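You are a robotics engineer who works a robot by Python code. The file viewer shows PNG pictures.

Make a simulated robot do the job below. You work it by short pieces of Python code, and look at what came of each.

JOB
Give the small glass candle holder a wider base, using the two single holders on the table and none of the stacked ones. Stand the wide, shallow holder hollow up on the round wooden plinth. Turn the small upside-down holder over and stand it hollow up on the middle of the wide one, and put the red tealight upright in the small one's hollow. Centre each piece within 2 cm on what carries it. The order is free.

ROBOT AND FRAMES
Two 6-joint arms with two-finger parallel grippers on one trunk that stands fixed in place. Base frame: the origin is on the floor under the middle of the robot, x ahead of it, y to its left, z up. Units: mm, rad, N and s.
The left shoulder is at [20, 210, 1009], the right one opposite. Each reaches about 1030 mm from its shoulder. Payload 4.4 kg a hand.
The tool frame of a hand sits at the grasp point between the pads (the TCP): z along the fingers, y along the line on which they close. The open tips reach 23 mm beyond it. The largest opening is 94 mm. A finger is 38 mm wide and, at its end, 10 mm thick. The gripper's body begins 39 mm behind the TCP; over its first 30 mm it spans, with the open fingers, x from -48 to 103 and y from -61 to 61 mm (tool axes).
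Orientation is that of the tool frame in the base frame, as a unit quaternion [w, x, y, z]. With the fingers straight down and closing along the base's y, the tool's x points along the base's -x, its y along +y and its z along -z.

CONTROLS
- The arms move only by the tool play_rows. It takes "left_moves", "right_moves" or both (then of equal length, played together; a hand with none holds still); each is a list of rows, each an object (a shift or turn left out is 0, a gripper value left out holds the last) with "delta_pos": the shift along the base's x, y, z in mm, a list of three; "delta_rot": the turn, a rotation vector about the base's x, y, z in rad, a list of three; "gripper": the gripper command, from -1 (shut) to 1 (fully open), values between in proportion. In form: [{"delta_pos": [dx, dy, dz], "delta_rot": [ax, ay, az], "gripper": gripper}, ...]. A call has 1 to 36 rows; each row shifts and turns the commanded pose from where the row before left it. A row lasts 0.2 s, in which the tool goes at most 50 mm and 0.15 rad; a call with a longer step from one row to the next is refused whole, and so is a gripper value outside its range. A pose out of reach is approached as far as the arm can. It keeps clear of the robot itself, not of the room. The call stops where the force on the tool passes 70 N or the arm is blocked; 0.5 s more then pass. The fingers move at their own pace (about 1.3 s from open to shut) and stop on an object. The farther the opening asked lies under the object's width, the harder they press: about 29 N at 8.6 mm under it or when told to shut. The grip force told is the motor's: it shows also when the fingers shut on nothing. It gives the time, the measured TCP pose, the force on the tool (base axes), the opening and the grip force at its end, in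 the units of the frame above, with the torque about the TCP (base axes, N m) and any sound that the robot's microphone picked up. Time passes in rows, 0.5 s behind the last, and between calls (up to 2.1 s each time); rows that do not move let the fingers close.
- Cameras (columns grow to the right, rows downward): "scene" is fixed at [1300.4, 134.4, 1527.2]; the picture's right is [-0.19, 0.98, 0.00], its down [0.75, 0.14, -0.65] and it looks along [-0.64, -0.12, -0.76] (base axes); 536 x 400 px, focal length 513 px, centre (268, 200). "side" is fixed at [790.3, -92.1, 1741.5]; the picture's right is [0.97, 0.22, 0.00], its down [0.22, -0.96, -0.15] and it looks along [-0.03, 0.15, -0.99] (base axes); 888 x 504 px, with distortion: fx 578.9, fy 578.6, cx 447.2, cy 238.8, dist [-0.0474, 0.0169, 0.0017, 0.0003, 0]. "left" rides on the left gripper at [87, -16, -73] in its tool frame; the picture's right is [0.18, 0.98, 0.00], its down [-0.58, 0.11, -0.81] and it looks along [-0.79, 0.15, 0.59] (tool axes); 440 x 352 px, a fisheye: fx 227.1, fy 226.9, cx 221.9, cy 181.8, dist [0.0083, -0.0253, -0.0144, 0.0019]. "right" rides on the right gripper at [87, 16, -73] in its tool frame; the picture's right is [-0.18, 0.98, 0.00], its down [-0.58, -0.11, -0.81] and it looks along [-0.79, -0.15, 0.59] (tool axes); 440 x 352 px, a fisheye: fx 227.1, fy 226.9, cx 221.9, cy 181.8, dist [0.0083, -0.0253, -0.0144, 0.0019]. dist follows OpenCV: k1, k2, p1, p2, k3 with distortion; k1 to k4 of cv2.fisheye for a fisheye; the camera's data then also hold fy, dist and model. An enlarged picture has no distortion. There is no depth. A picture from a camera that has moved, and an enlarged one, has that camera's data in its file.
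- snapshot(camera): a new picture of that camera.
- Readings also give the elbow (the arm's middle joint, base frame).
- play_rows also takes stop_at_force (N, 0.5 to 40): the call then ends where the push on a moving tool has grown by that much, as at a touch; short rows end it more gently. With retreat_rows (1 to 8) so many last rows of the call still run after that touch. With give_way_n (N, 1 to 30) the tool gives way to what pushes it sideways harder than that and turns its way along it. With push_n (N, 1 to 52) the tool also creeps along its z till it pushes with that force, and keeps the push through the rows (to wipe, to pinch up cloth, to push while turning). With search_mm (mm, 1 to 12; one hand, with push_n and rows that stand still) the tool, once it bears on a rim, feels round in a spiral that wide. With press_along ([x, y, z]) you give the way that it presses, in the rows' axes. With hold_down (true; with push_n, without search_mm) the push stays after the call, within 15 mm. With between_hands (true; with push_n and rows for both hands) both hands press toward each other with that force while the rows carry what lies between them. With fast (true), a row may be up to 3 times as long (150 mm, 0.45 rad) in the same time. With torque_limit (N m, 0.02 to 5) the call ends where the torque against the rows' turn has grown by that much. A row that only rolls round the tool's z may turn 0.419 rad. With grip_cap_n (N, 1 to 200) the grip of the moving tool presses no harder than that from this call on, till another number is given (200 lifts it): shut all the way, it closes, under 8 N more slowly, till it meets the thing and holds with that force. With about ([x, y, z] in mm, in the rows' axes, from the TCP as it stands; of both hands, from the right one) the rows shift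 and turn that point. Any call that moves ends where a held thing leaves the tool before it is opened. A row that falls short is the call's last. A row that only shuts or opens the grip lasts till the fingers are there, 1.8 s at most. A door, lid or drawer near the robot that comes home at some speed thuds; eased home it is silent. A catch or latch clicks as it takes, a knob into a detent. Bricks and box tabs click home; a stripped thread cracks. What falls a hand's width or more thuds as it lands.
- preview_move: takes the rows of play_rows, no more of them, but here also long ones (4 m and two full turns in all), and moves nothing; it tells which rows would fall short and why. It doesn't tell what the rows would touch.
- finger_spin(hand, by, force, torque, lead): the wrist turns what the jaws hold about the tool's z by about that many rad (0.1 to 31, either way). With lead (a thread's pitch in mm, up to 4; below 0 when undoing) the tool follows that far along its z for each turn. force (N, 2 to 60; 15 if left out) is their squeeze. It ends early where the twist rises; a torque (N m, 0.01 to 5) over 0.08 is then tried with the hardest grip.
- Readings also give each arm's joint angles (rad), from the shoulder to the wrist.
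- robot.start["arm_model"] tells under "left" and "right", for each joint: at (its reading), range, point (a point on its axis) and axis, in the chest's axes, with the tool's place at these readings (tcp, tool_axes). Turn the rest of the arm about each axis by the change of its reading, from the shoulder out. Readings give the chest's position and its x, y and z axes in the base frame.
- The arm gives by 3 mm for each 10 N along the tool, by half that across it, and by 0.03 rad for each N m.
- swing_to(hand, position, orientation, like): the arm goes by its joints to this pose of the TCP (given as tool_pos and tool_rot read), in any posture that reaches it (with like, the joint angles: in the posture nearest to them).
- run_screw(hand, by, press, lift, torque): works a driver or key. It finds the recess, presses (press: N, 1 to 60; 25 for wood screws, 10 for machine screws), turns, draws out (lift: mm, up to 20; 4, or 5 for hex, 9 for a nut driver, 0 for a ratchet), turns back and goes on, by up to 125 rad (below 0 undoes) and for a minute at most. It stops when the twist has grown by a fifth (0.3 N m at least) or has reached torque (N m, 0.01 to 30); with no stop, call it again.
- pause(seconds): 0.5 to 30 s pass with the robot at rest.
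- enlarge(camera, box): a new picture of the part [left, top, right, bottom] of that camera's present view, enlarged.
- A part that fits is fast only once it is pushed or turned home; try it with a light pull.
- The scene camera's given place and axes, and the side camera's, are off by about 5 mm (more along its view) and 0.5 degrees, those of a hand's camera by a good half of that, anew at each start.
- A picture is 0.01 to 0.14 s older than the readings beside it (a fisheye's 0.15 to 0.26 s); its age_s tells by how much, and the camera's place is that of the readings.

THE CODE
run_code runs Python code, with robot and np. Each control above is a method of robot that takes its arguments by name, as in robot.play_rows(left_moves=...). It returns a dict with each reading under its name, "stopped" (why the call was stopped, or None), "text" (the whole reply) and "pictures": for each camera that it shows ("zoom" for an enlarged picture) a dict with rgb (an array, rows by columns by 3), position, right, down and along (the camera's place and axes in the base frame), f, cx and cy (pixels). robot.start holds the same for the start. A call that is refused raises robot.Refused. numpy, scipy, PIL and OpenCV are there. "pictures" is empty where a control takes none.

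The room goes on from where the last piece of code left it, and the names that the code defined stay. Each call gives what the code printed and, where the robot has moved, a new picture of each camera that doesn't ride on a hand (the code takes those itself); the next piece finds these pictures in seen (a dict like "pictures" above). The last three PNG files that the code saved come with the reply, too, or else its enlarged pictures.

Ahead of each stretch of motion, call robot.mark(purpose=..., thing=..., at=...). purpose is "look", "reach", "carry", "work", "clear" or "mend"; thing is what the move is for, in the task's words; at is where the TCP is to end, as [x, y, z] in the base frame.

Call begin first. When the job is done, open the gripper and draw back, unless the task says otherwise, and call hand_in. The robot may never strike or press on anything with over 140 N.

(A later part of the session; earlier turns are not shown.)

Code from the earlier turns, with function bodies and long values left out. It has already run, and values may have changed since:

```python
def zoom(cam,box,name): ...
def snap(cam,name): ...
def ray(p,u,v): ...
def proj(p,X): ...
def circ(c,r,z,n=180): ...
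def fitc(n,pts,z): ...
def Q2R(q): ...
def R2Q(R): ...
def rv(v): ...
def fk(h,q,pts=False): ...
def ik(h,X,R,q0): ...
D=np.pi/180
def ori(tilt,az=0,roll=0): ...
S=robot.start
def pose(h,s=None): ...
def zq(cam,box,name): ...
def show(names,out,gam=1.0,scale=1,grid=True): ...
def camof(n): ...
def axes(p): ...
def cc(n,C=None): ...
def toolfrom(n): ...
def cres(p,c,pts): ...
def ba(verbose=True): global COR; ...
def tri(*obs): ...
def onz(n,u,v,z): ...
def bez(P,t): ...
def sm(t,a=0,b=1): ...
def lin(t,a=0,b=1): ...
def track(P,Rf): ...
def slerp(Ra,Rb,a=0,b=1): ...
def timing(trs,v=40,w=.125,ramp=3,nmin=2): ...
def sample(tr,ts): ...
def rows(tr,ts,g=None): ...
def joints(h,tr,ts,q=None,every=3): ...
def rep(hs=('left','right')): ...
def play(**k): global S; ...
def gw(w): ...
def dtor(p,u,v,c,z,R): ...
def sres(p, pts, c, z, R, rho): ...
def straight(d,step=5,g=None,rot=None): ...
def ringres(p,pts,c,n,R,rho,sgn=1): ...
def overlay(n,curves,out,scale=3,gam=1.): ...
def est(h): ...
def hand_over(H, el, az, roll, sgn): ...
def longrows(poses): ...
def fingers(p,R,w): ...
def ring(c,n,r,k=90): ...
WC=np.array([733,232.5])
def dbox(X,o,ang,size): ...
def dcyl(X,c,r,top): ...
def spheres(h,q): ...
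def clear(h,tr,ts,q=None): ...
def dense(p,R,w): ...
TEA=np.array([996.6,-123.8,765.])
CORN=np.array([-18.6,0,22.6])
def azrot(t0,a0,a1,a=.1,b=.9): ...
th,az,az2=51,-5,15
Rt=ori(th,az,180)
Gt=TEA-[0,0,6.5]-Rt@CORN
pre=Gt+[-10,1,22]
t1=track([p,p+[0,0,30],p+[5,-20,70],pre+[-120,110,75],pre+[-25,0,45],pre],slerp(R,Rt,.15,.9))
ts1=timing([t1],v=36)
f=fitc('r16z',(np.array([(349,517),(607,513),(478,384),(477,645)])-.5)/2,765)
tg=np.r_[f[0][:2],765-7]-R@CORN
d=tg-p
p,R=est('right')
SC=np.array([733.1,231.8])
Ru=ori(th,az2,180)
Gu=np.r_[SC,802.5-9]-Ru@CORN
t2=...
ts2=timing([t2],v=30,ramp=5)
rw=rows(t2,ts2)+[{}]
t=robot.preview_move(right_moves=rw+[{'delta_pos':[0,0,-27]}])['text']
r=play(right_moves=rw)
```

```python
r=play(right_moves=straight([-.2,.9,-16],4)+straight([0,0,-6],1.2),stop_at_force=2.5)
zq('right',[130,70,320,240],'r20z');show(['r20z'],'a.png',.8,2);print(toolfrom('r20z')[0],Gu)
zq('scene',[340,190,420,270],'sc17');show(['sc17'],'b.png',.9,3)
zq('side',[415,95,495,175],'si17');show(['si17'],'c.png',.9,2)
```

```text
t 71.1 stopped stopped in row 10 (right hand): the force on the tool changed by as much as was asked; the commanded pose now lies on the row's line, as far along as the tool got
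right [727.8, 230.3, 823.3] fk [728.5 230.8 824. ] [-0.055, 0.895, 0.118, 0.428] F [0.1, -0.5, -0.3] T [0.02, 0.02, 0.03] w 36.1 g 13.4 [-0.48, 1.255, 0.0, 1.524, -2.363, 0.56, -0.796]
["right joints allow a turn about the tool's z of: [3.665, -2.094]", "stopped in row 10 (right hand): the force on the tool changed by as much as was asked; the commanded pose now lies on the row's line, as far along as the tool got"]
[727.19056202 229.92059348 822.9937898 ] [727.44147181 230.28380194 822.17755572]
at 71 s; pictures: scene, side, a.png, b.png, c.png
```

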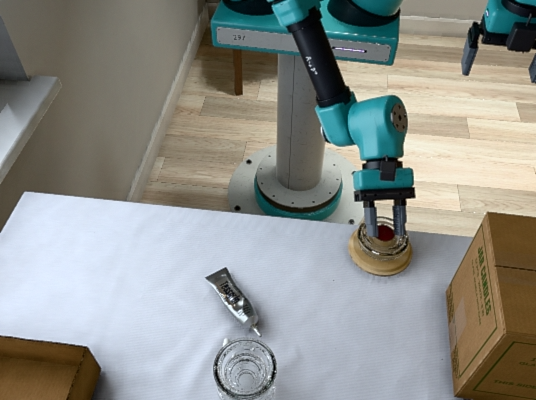

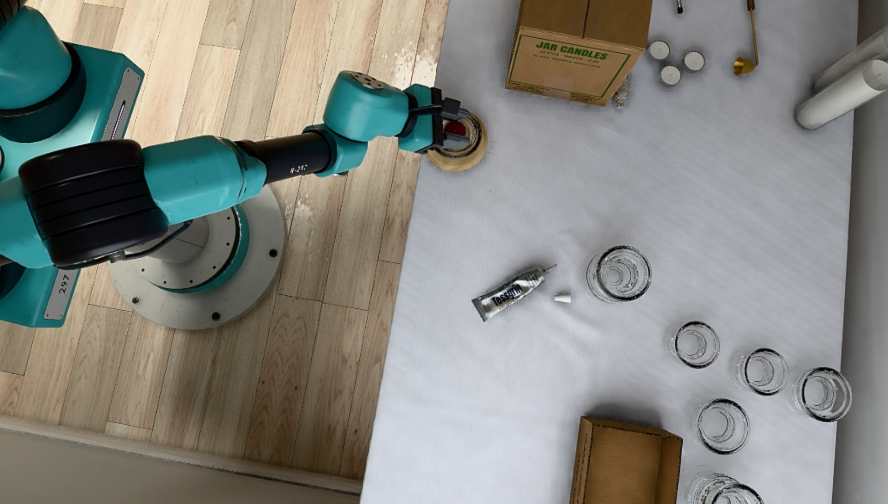

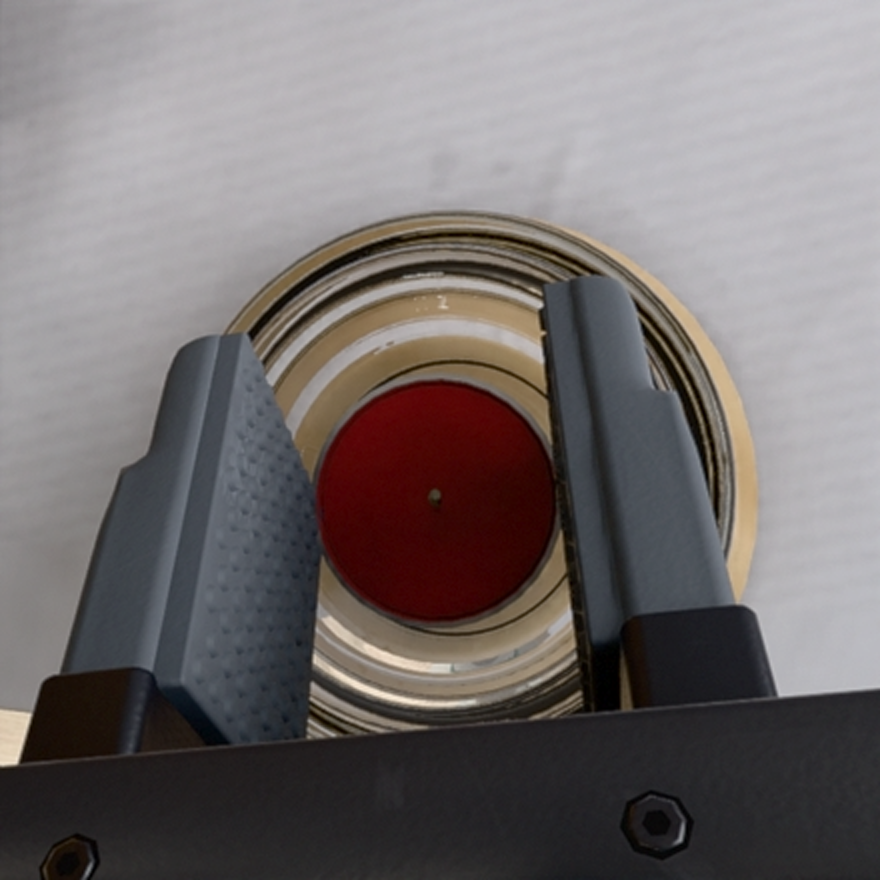

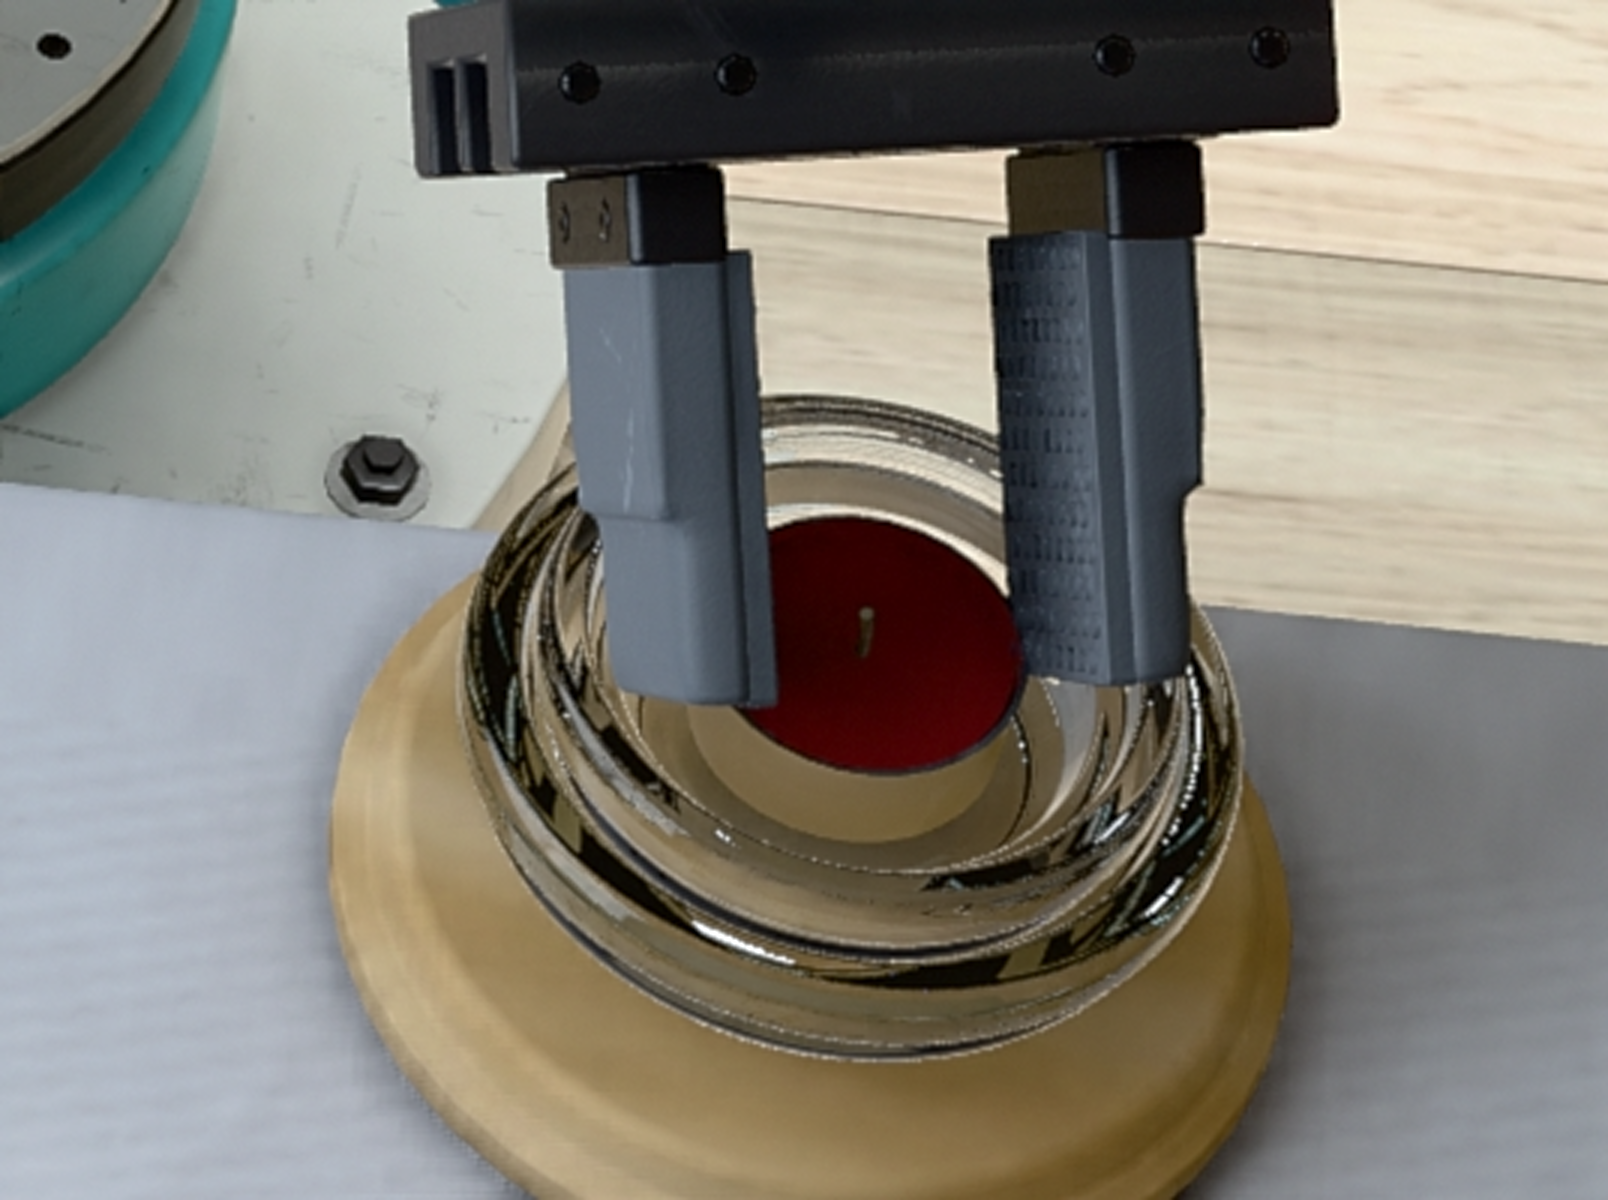

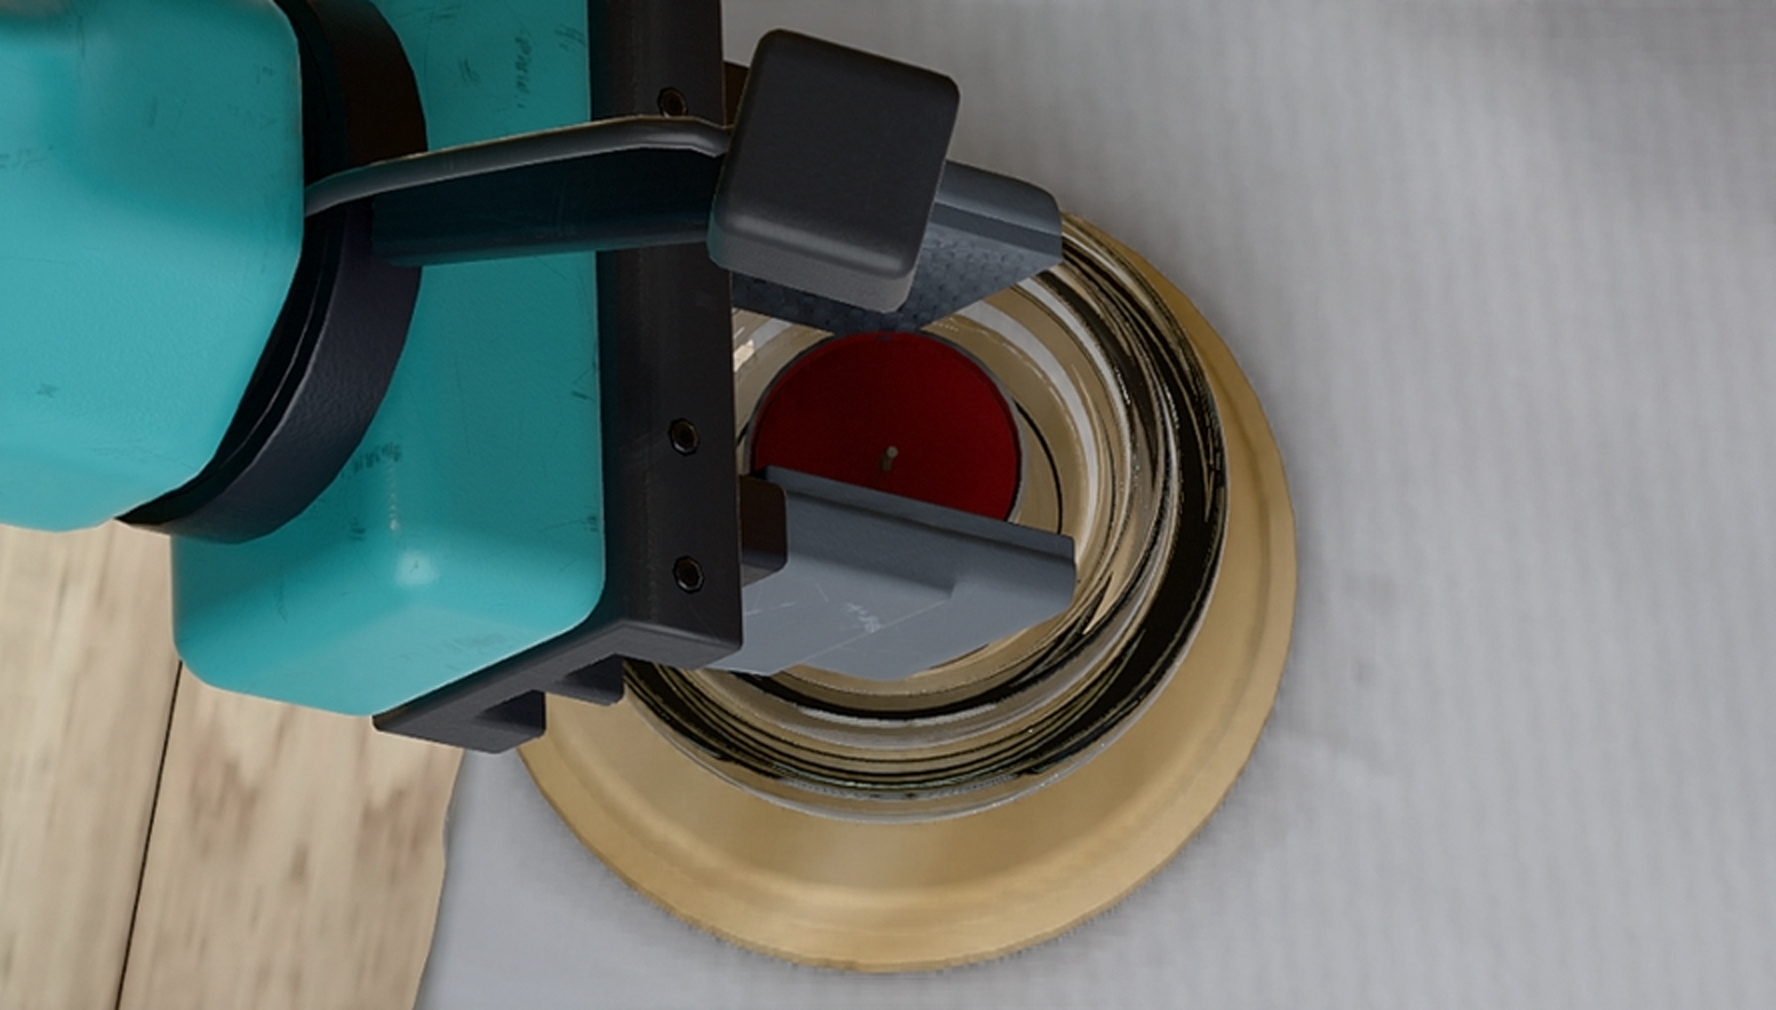

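```python
robot.mark(purpose='clear',thing='red tealight',at=list(S['right_tool_pos']))
r=play(right_moves=[{'gripper':gw(40.5)},{},{}])
zq('right',[130,70,320,240],'r21z');show(['r20z','r21z'],'a.png',.7,2)
zq('scene',[340,190,420,270],'sc18');show(['sc18'],'b.png',.9,3)
```

```text
t 72.0 stopped None
right [727.9, 230.3, 822.9] fk [727.9 231.  822.4] [-0.054, 0.895, 0.117, 0.428] F [-0.9, -0.5, -1.1] T [-0.03, 0.02, -0.02] w 38.0 g 0.0 [-0.48, 1.257, 0.0, 1.524, -2.363, 0.56, -0.796]
["right joints allow a turn about the tool's z of: [3.665, -2.094]"]
at 72 s; pictures: scene, side, a.png, b.png
```

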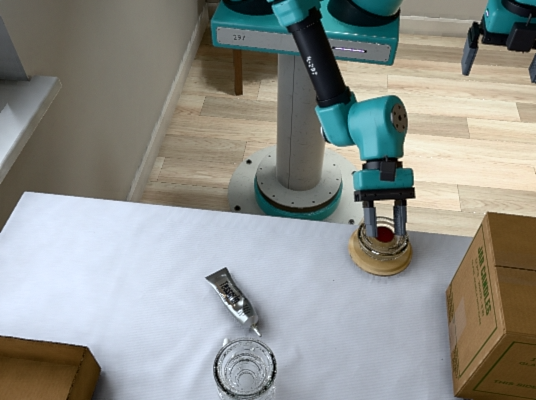

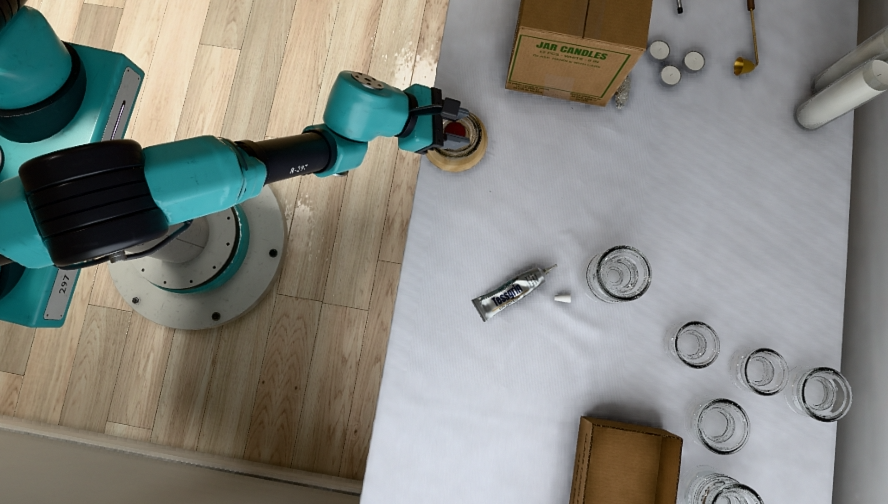

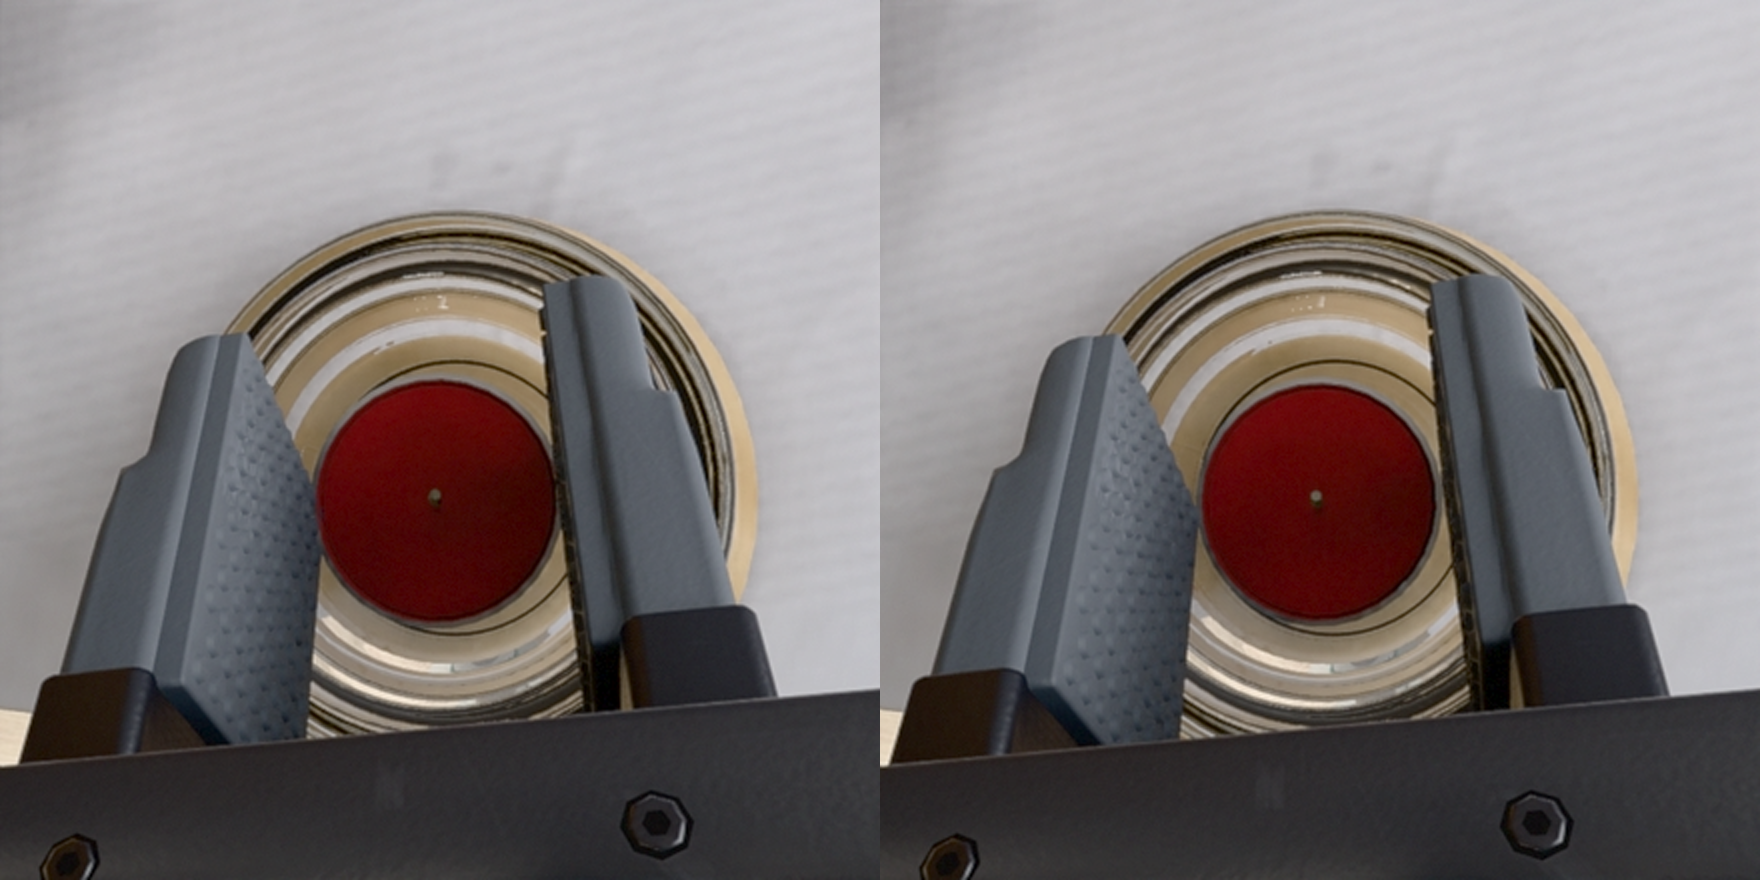

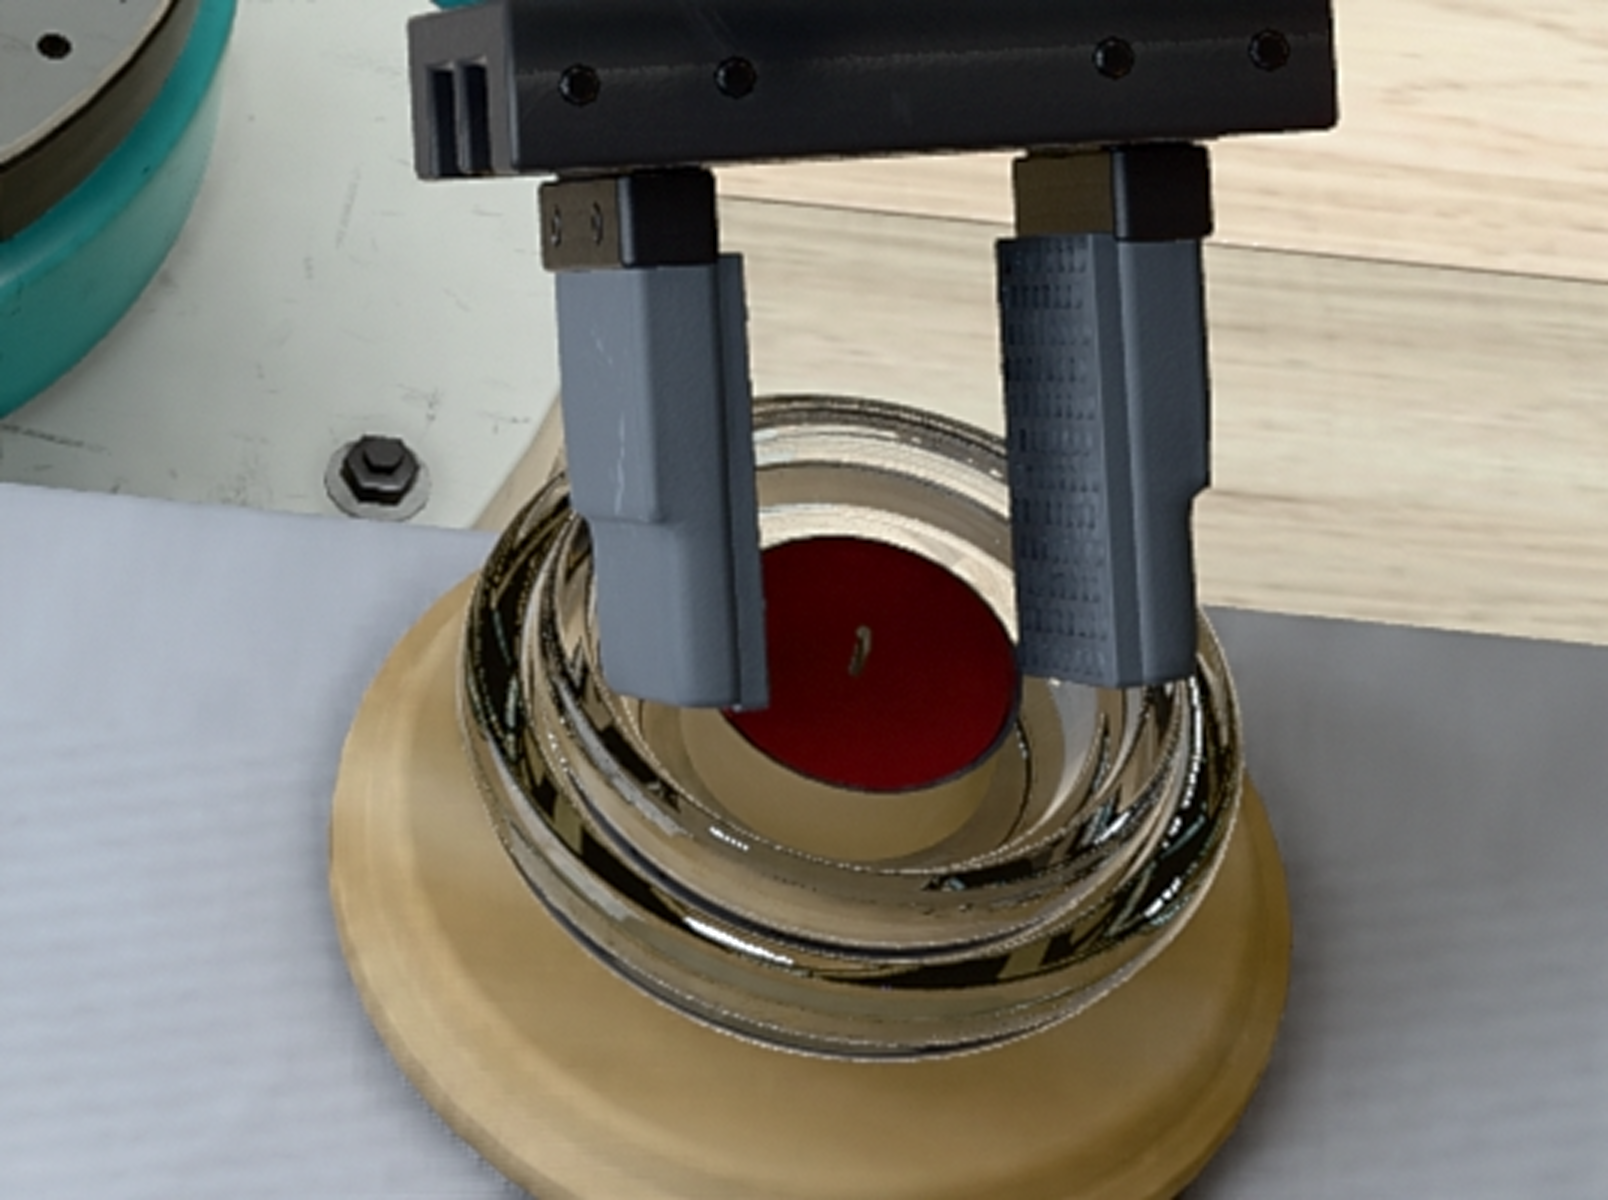

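```python
r=play(right_moves=[{'gripper':gw(37.45)},{}])
if S['right_gripper_width']>37 and S['right_grasp_force']<2.5:
    robot.mark(purpose='clear',thing='red tealight',at=[620,60,960])
    r=play(right_moves=[{'delta_pos':[0,0,z]} for z in (1,1.5,1.5,1,0)])
zq('right',[130,70,320,240],'r22z');show(['r21z','r22z'],'a.png',.7,2)
zq('scene',[340,190,420,270],'sc19');show(['sc19'],'b.png',.9,3)
```

```text
t 72.8 stopped None
right [727.9, 230.3, 823.4] fk [728.6 230.6 823.9] [-0.055, 0.895, 0.118, 0.428] F [0.2, 0.3, -0.5] T [0.01, 0.01, 0.02] w 37.0 g 4.8 [-0.48, 1.255, 0.0, 1.524, -2.361, 0.56, -0.798]
["right joints allow a turn about the tool's z of: [3.665, -2.094]"]
at 73 s; pictures: scene, side, a.png, b.png
```

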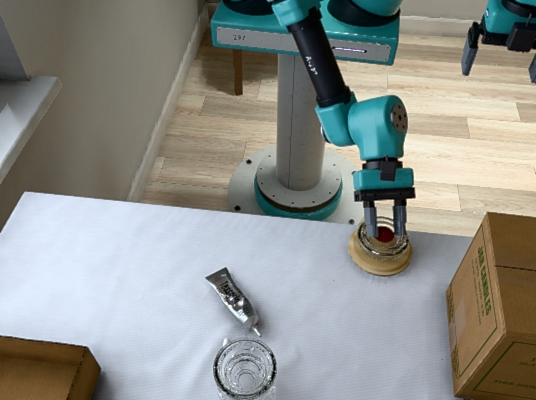

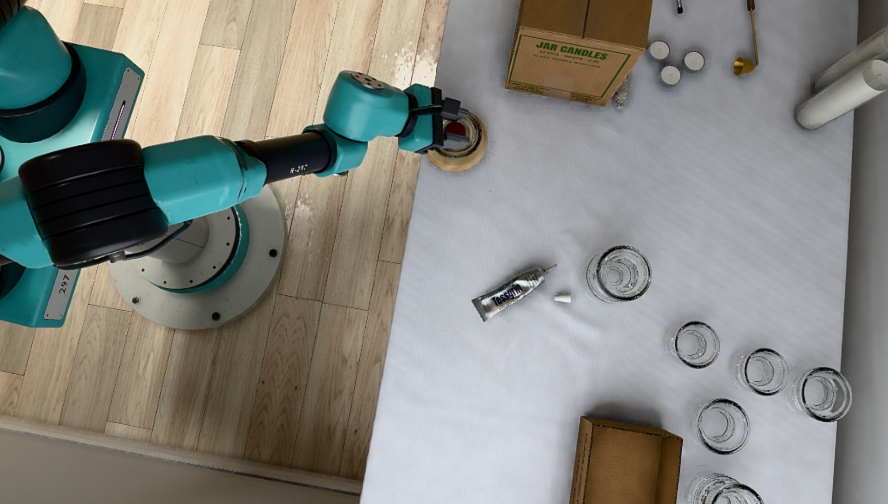

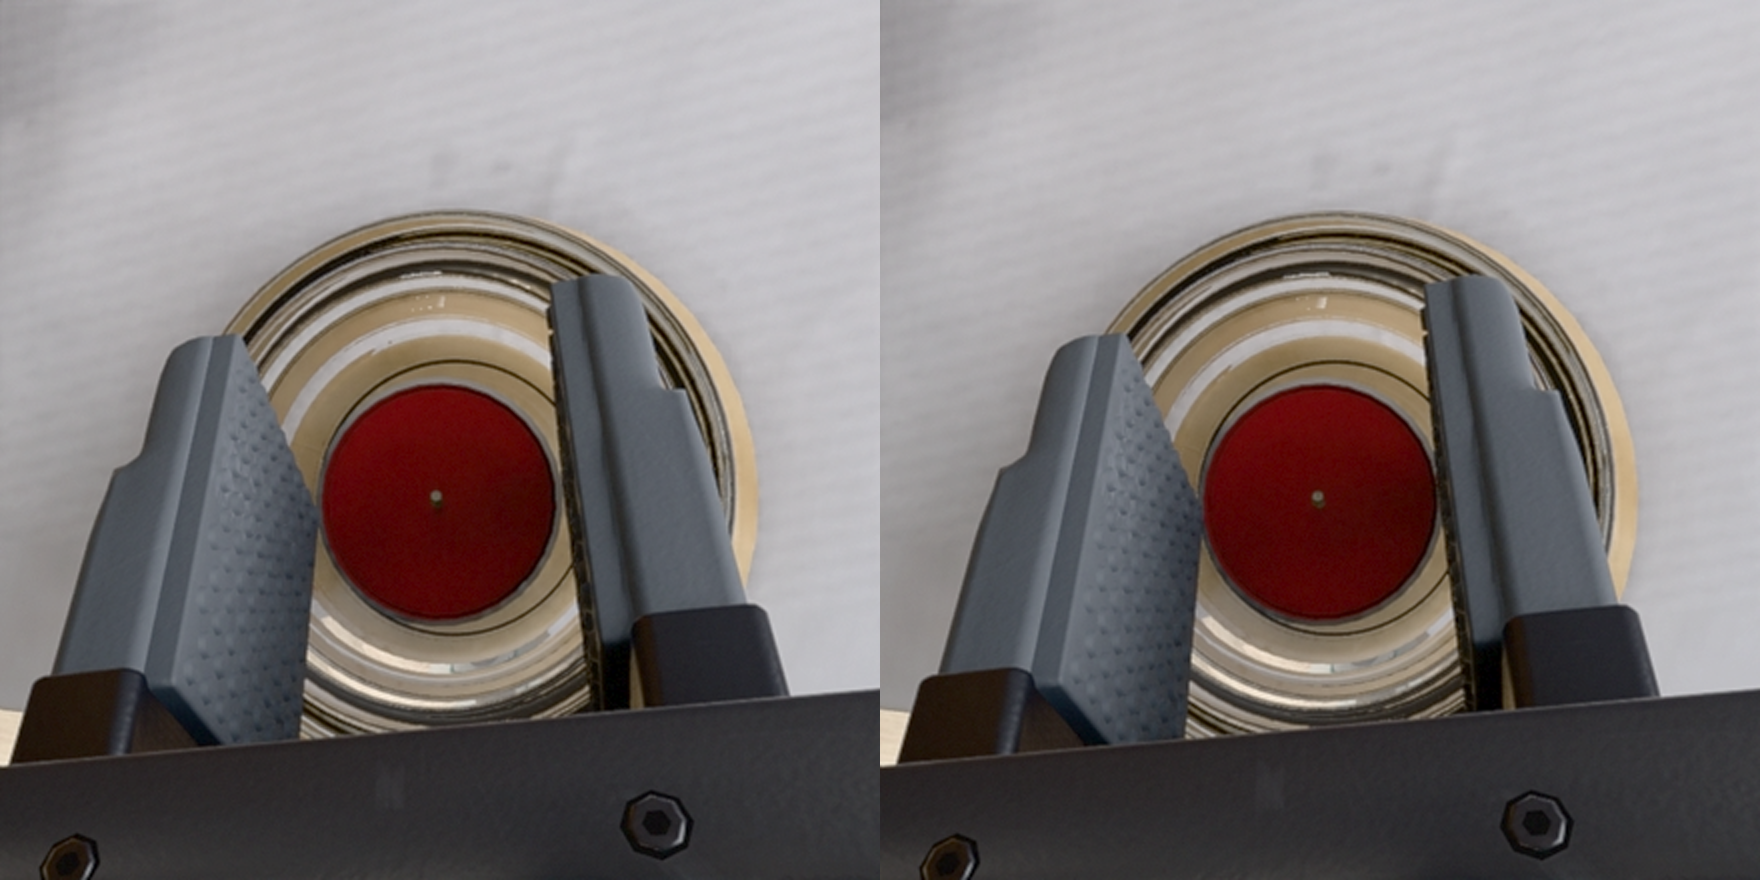

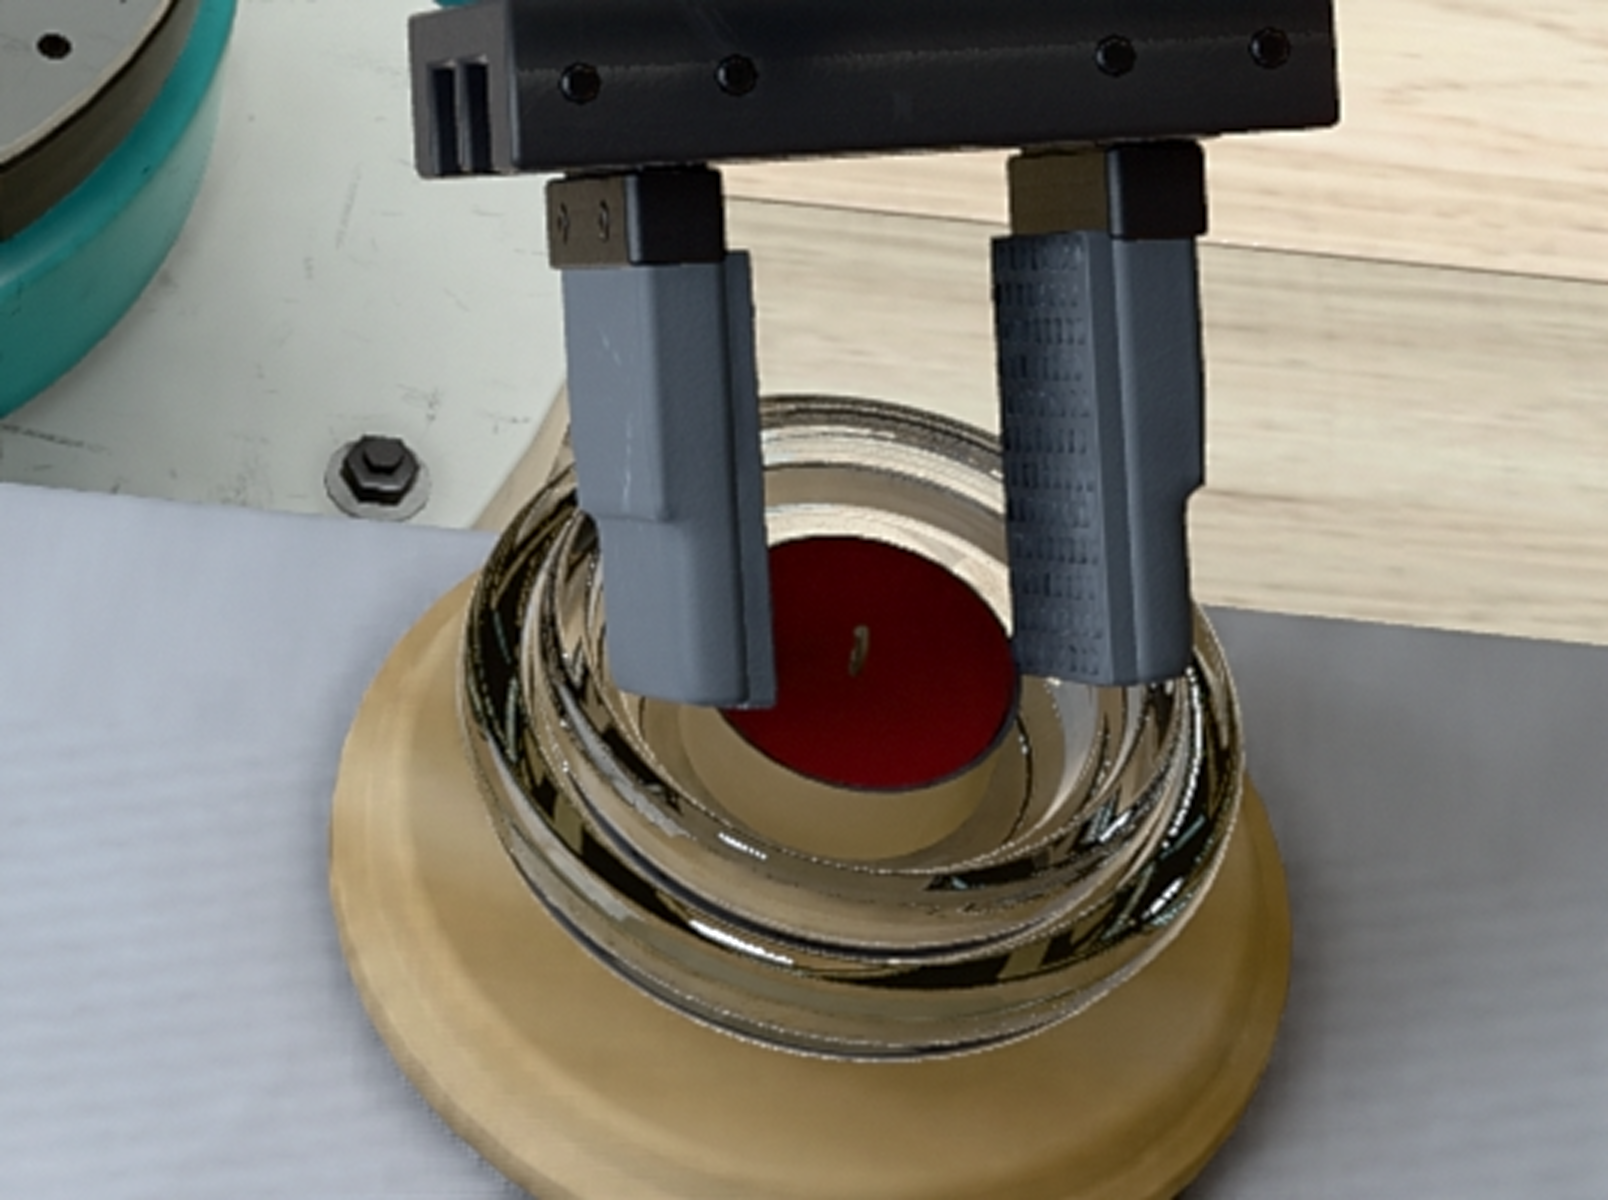

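```python
robot.mark(purpose='clear',thing='red tealight',at=[728,230.3,827.7])
r=play(right_moves=[{'delta_pos':[0,0,z]} for z in (1.3,1.8,1.2)]+[{'gripper':gw(40)},{},{}])
zq('right',[130,70,320,240],'r23z');show(['r22z','r23z'],'a.png',.7,2)
zq('scene',[340,190,420,270],'sc20');show(['sc20'],'b.png',.9,3)
```

```text
t 74.1 stopped None
right [727.2, 231.6, 828.4] fk [729.1 231.1 829.1] [-0.055, 0.895, 0.118, 0.428] F [0.4, 0.0, -0.7] T [0.02, -0.03, -0.02] w 37.8 g 0.0 [-0.483, 1.248, 0.0, 1.525, -2.353, 0.557, -0.805]
["right joints allow a turn about the tool's z of: [3.665, -2.094]"]
at 74 s; pictures: scene, side, a.png, b.png
```

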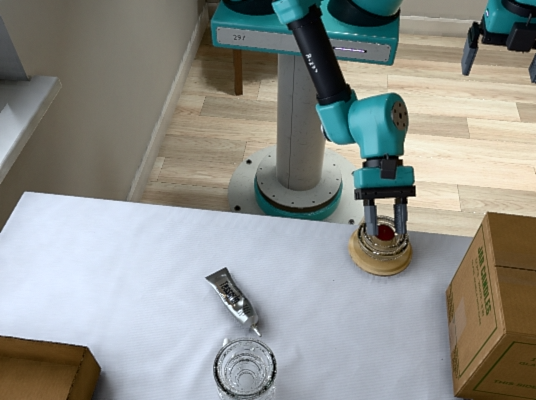

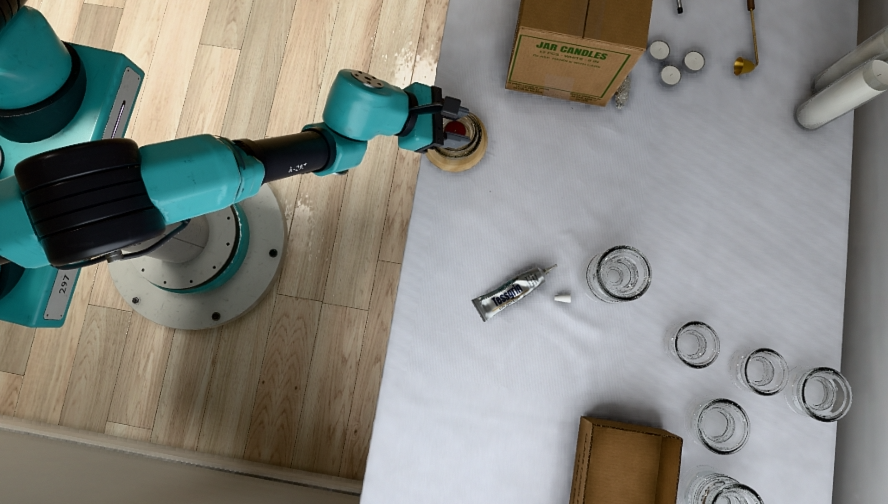

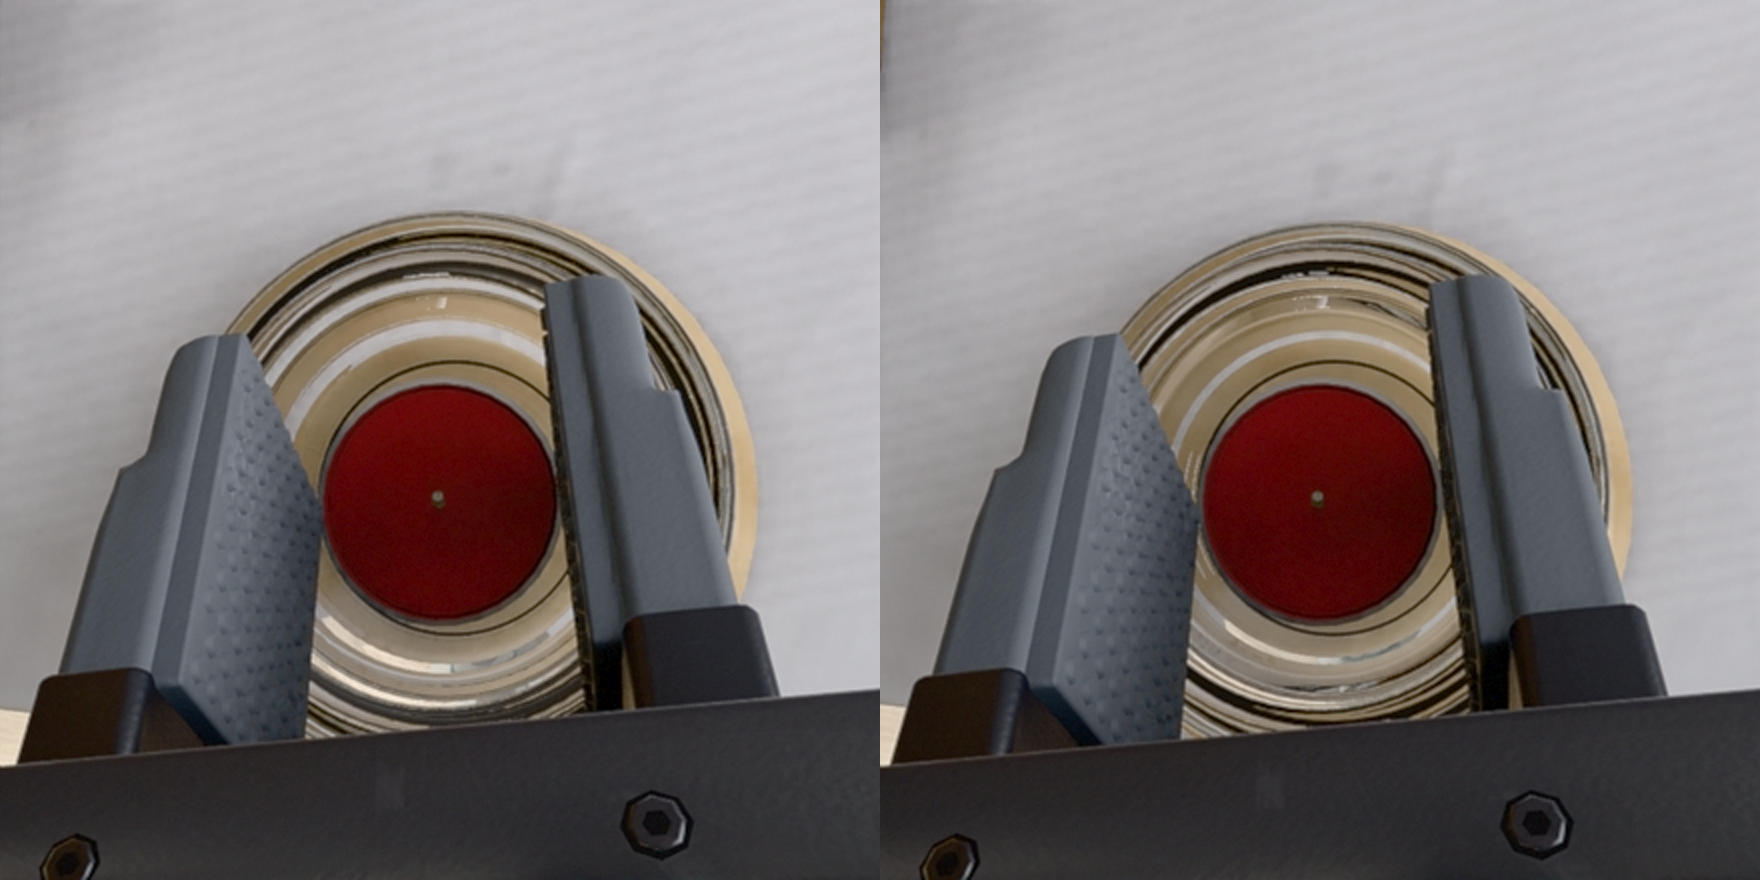

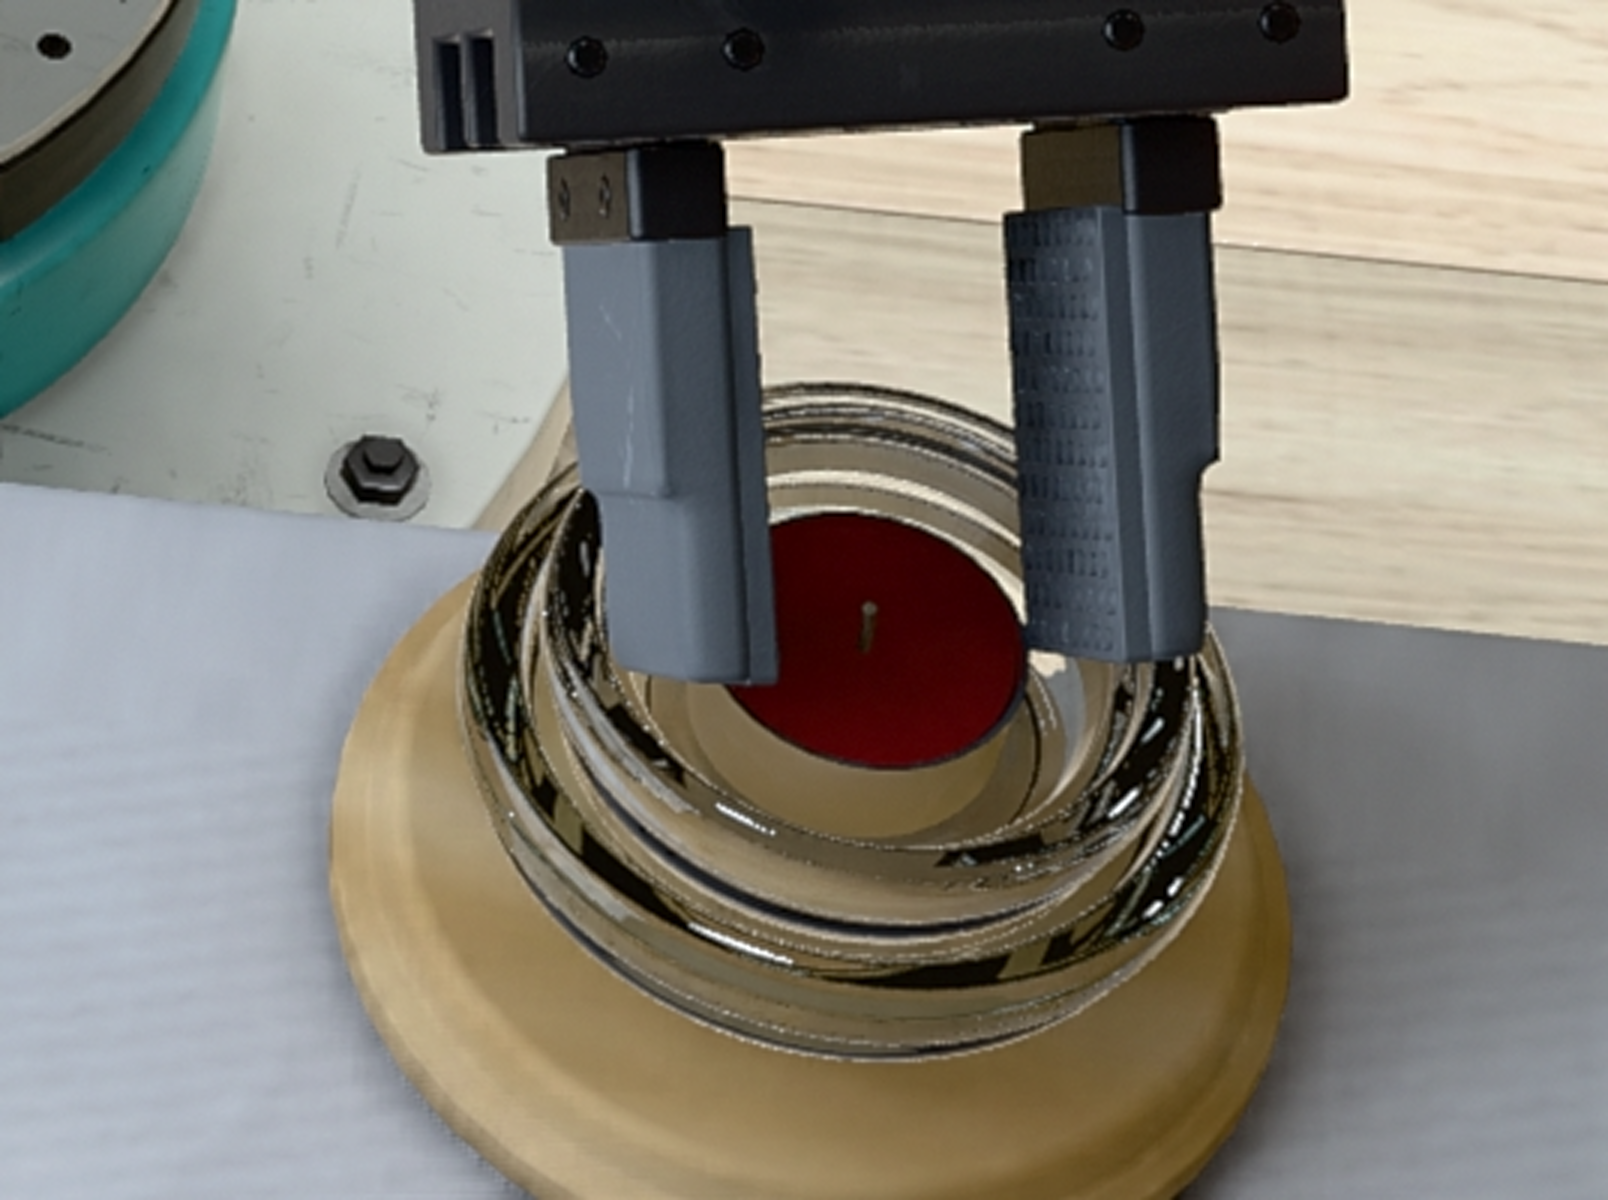

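```python
robot.mark(purpose='mend',thing='small holder',at=[728,230.3,823.3])
r=play(right_moves=[{'delta_pos':[0,0,-z]} for z in (1.5,1.8,1.0)]+[{},{'gripper':gw(28)},{}])
zq('scene',[340,190,420,270],'sc21');zq('right',[130,70,320,240],'r24z')
if 32<S['right_gripper_width']<35.9:
    robot.mark(purpose='mend',thing='red tealight',at=[728,230.3,828.5])
    r=play(right_moves=[{'delta_pos':[0,0,z]} for z in (1.5,2.2,1.5,0)])
zq('right',[130,70,320,240],'r25z');show(['r24z','r25z'],'a.png',.7,2)
zq('scene',[340,190,420,270],'sc22');show(['sc22'],'b.png',.9,3)
```

```text
t 75.6 stopped None
right [726.6, 230.7, 824.6] fk [728.5 230.7 823.8] [-0.054, 0.895, 0.117, 0.428] F [0.4, 0.1, 1.1] T [0.0, 0.0, 0.0] w 36.0 g 23.9 [-0.48, 1.255, 0.0, 1.524, -2.361, 0.559, -0.799]
["right joints allow a turn about the tool's z of: [3.665, -2.094]"]
at 76 s; pictures: scene, side, a.png, b.png
```

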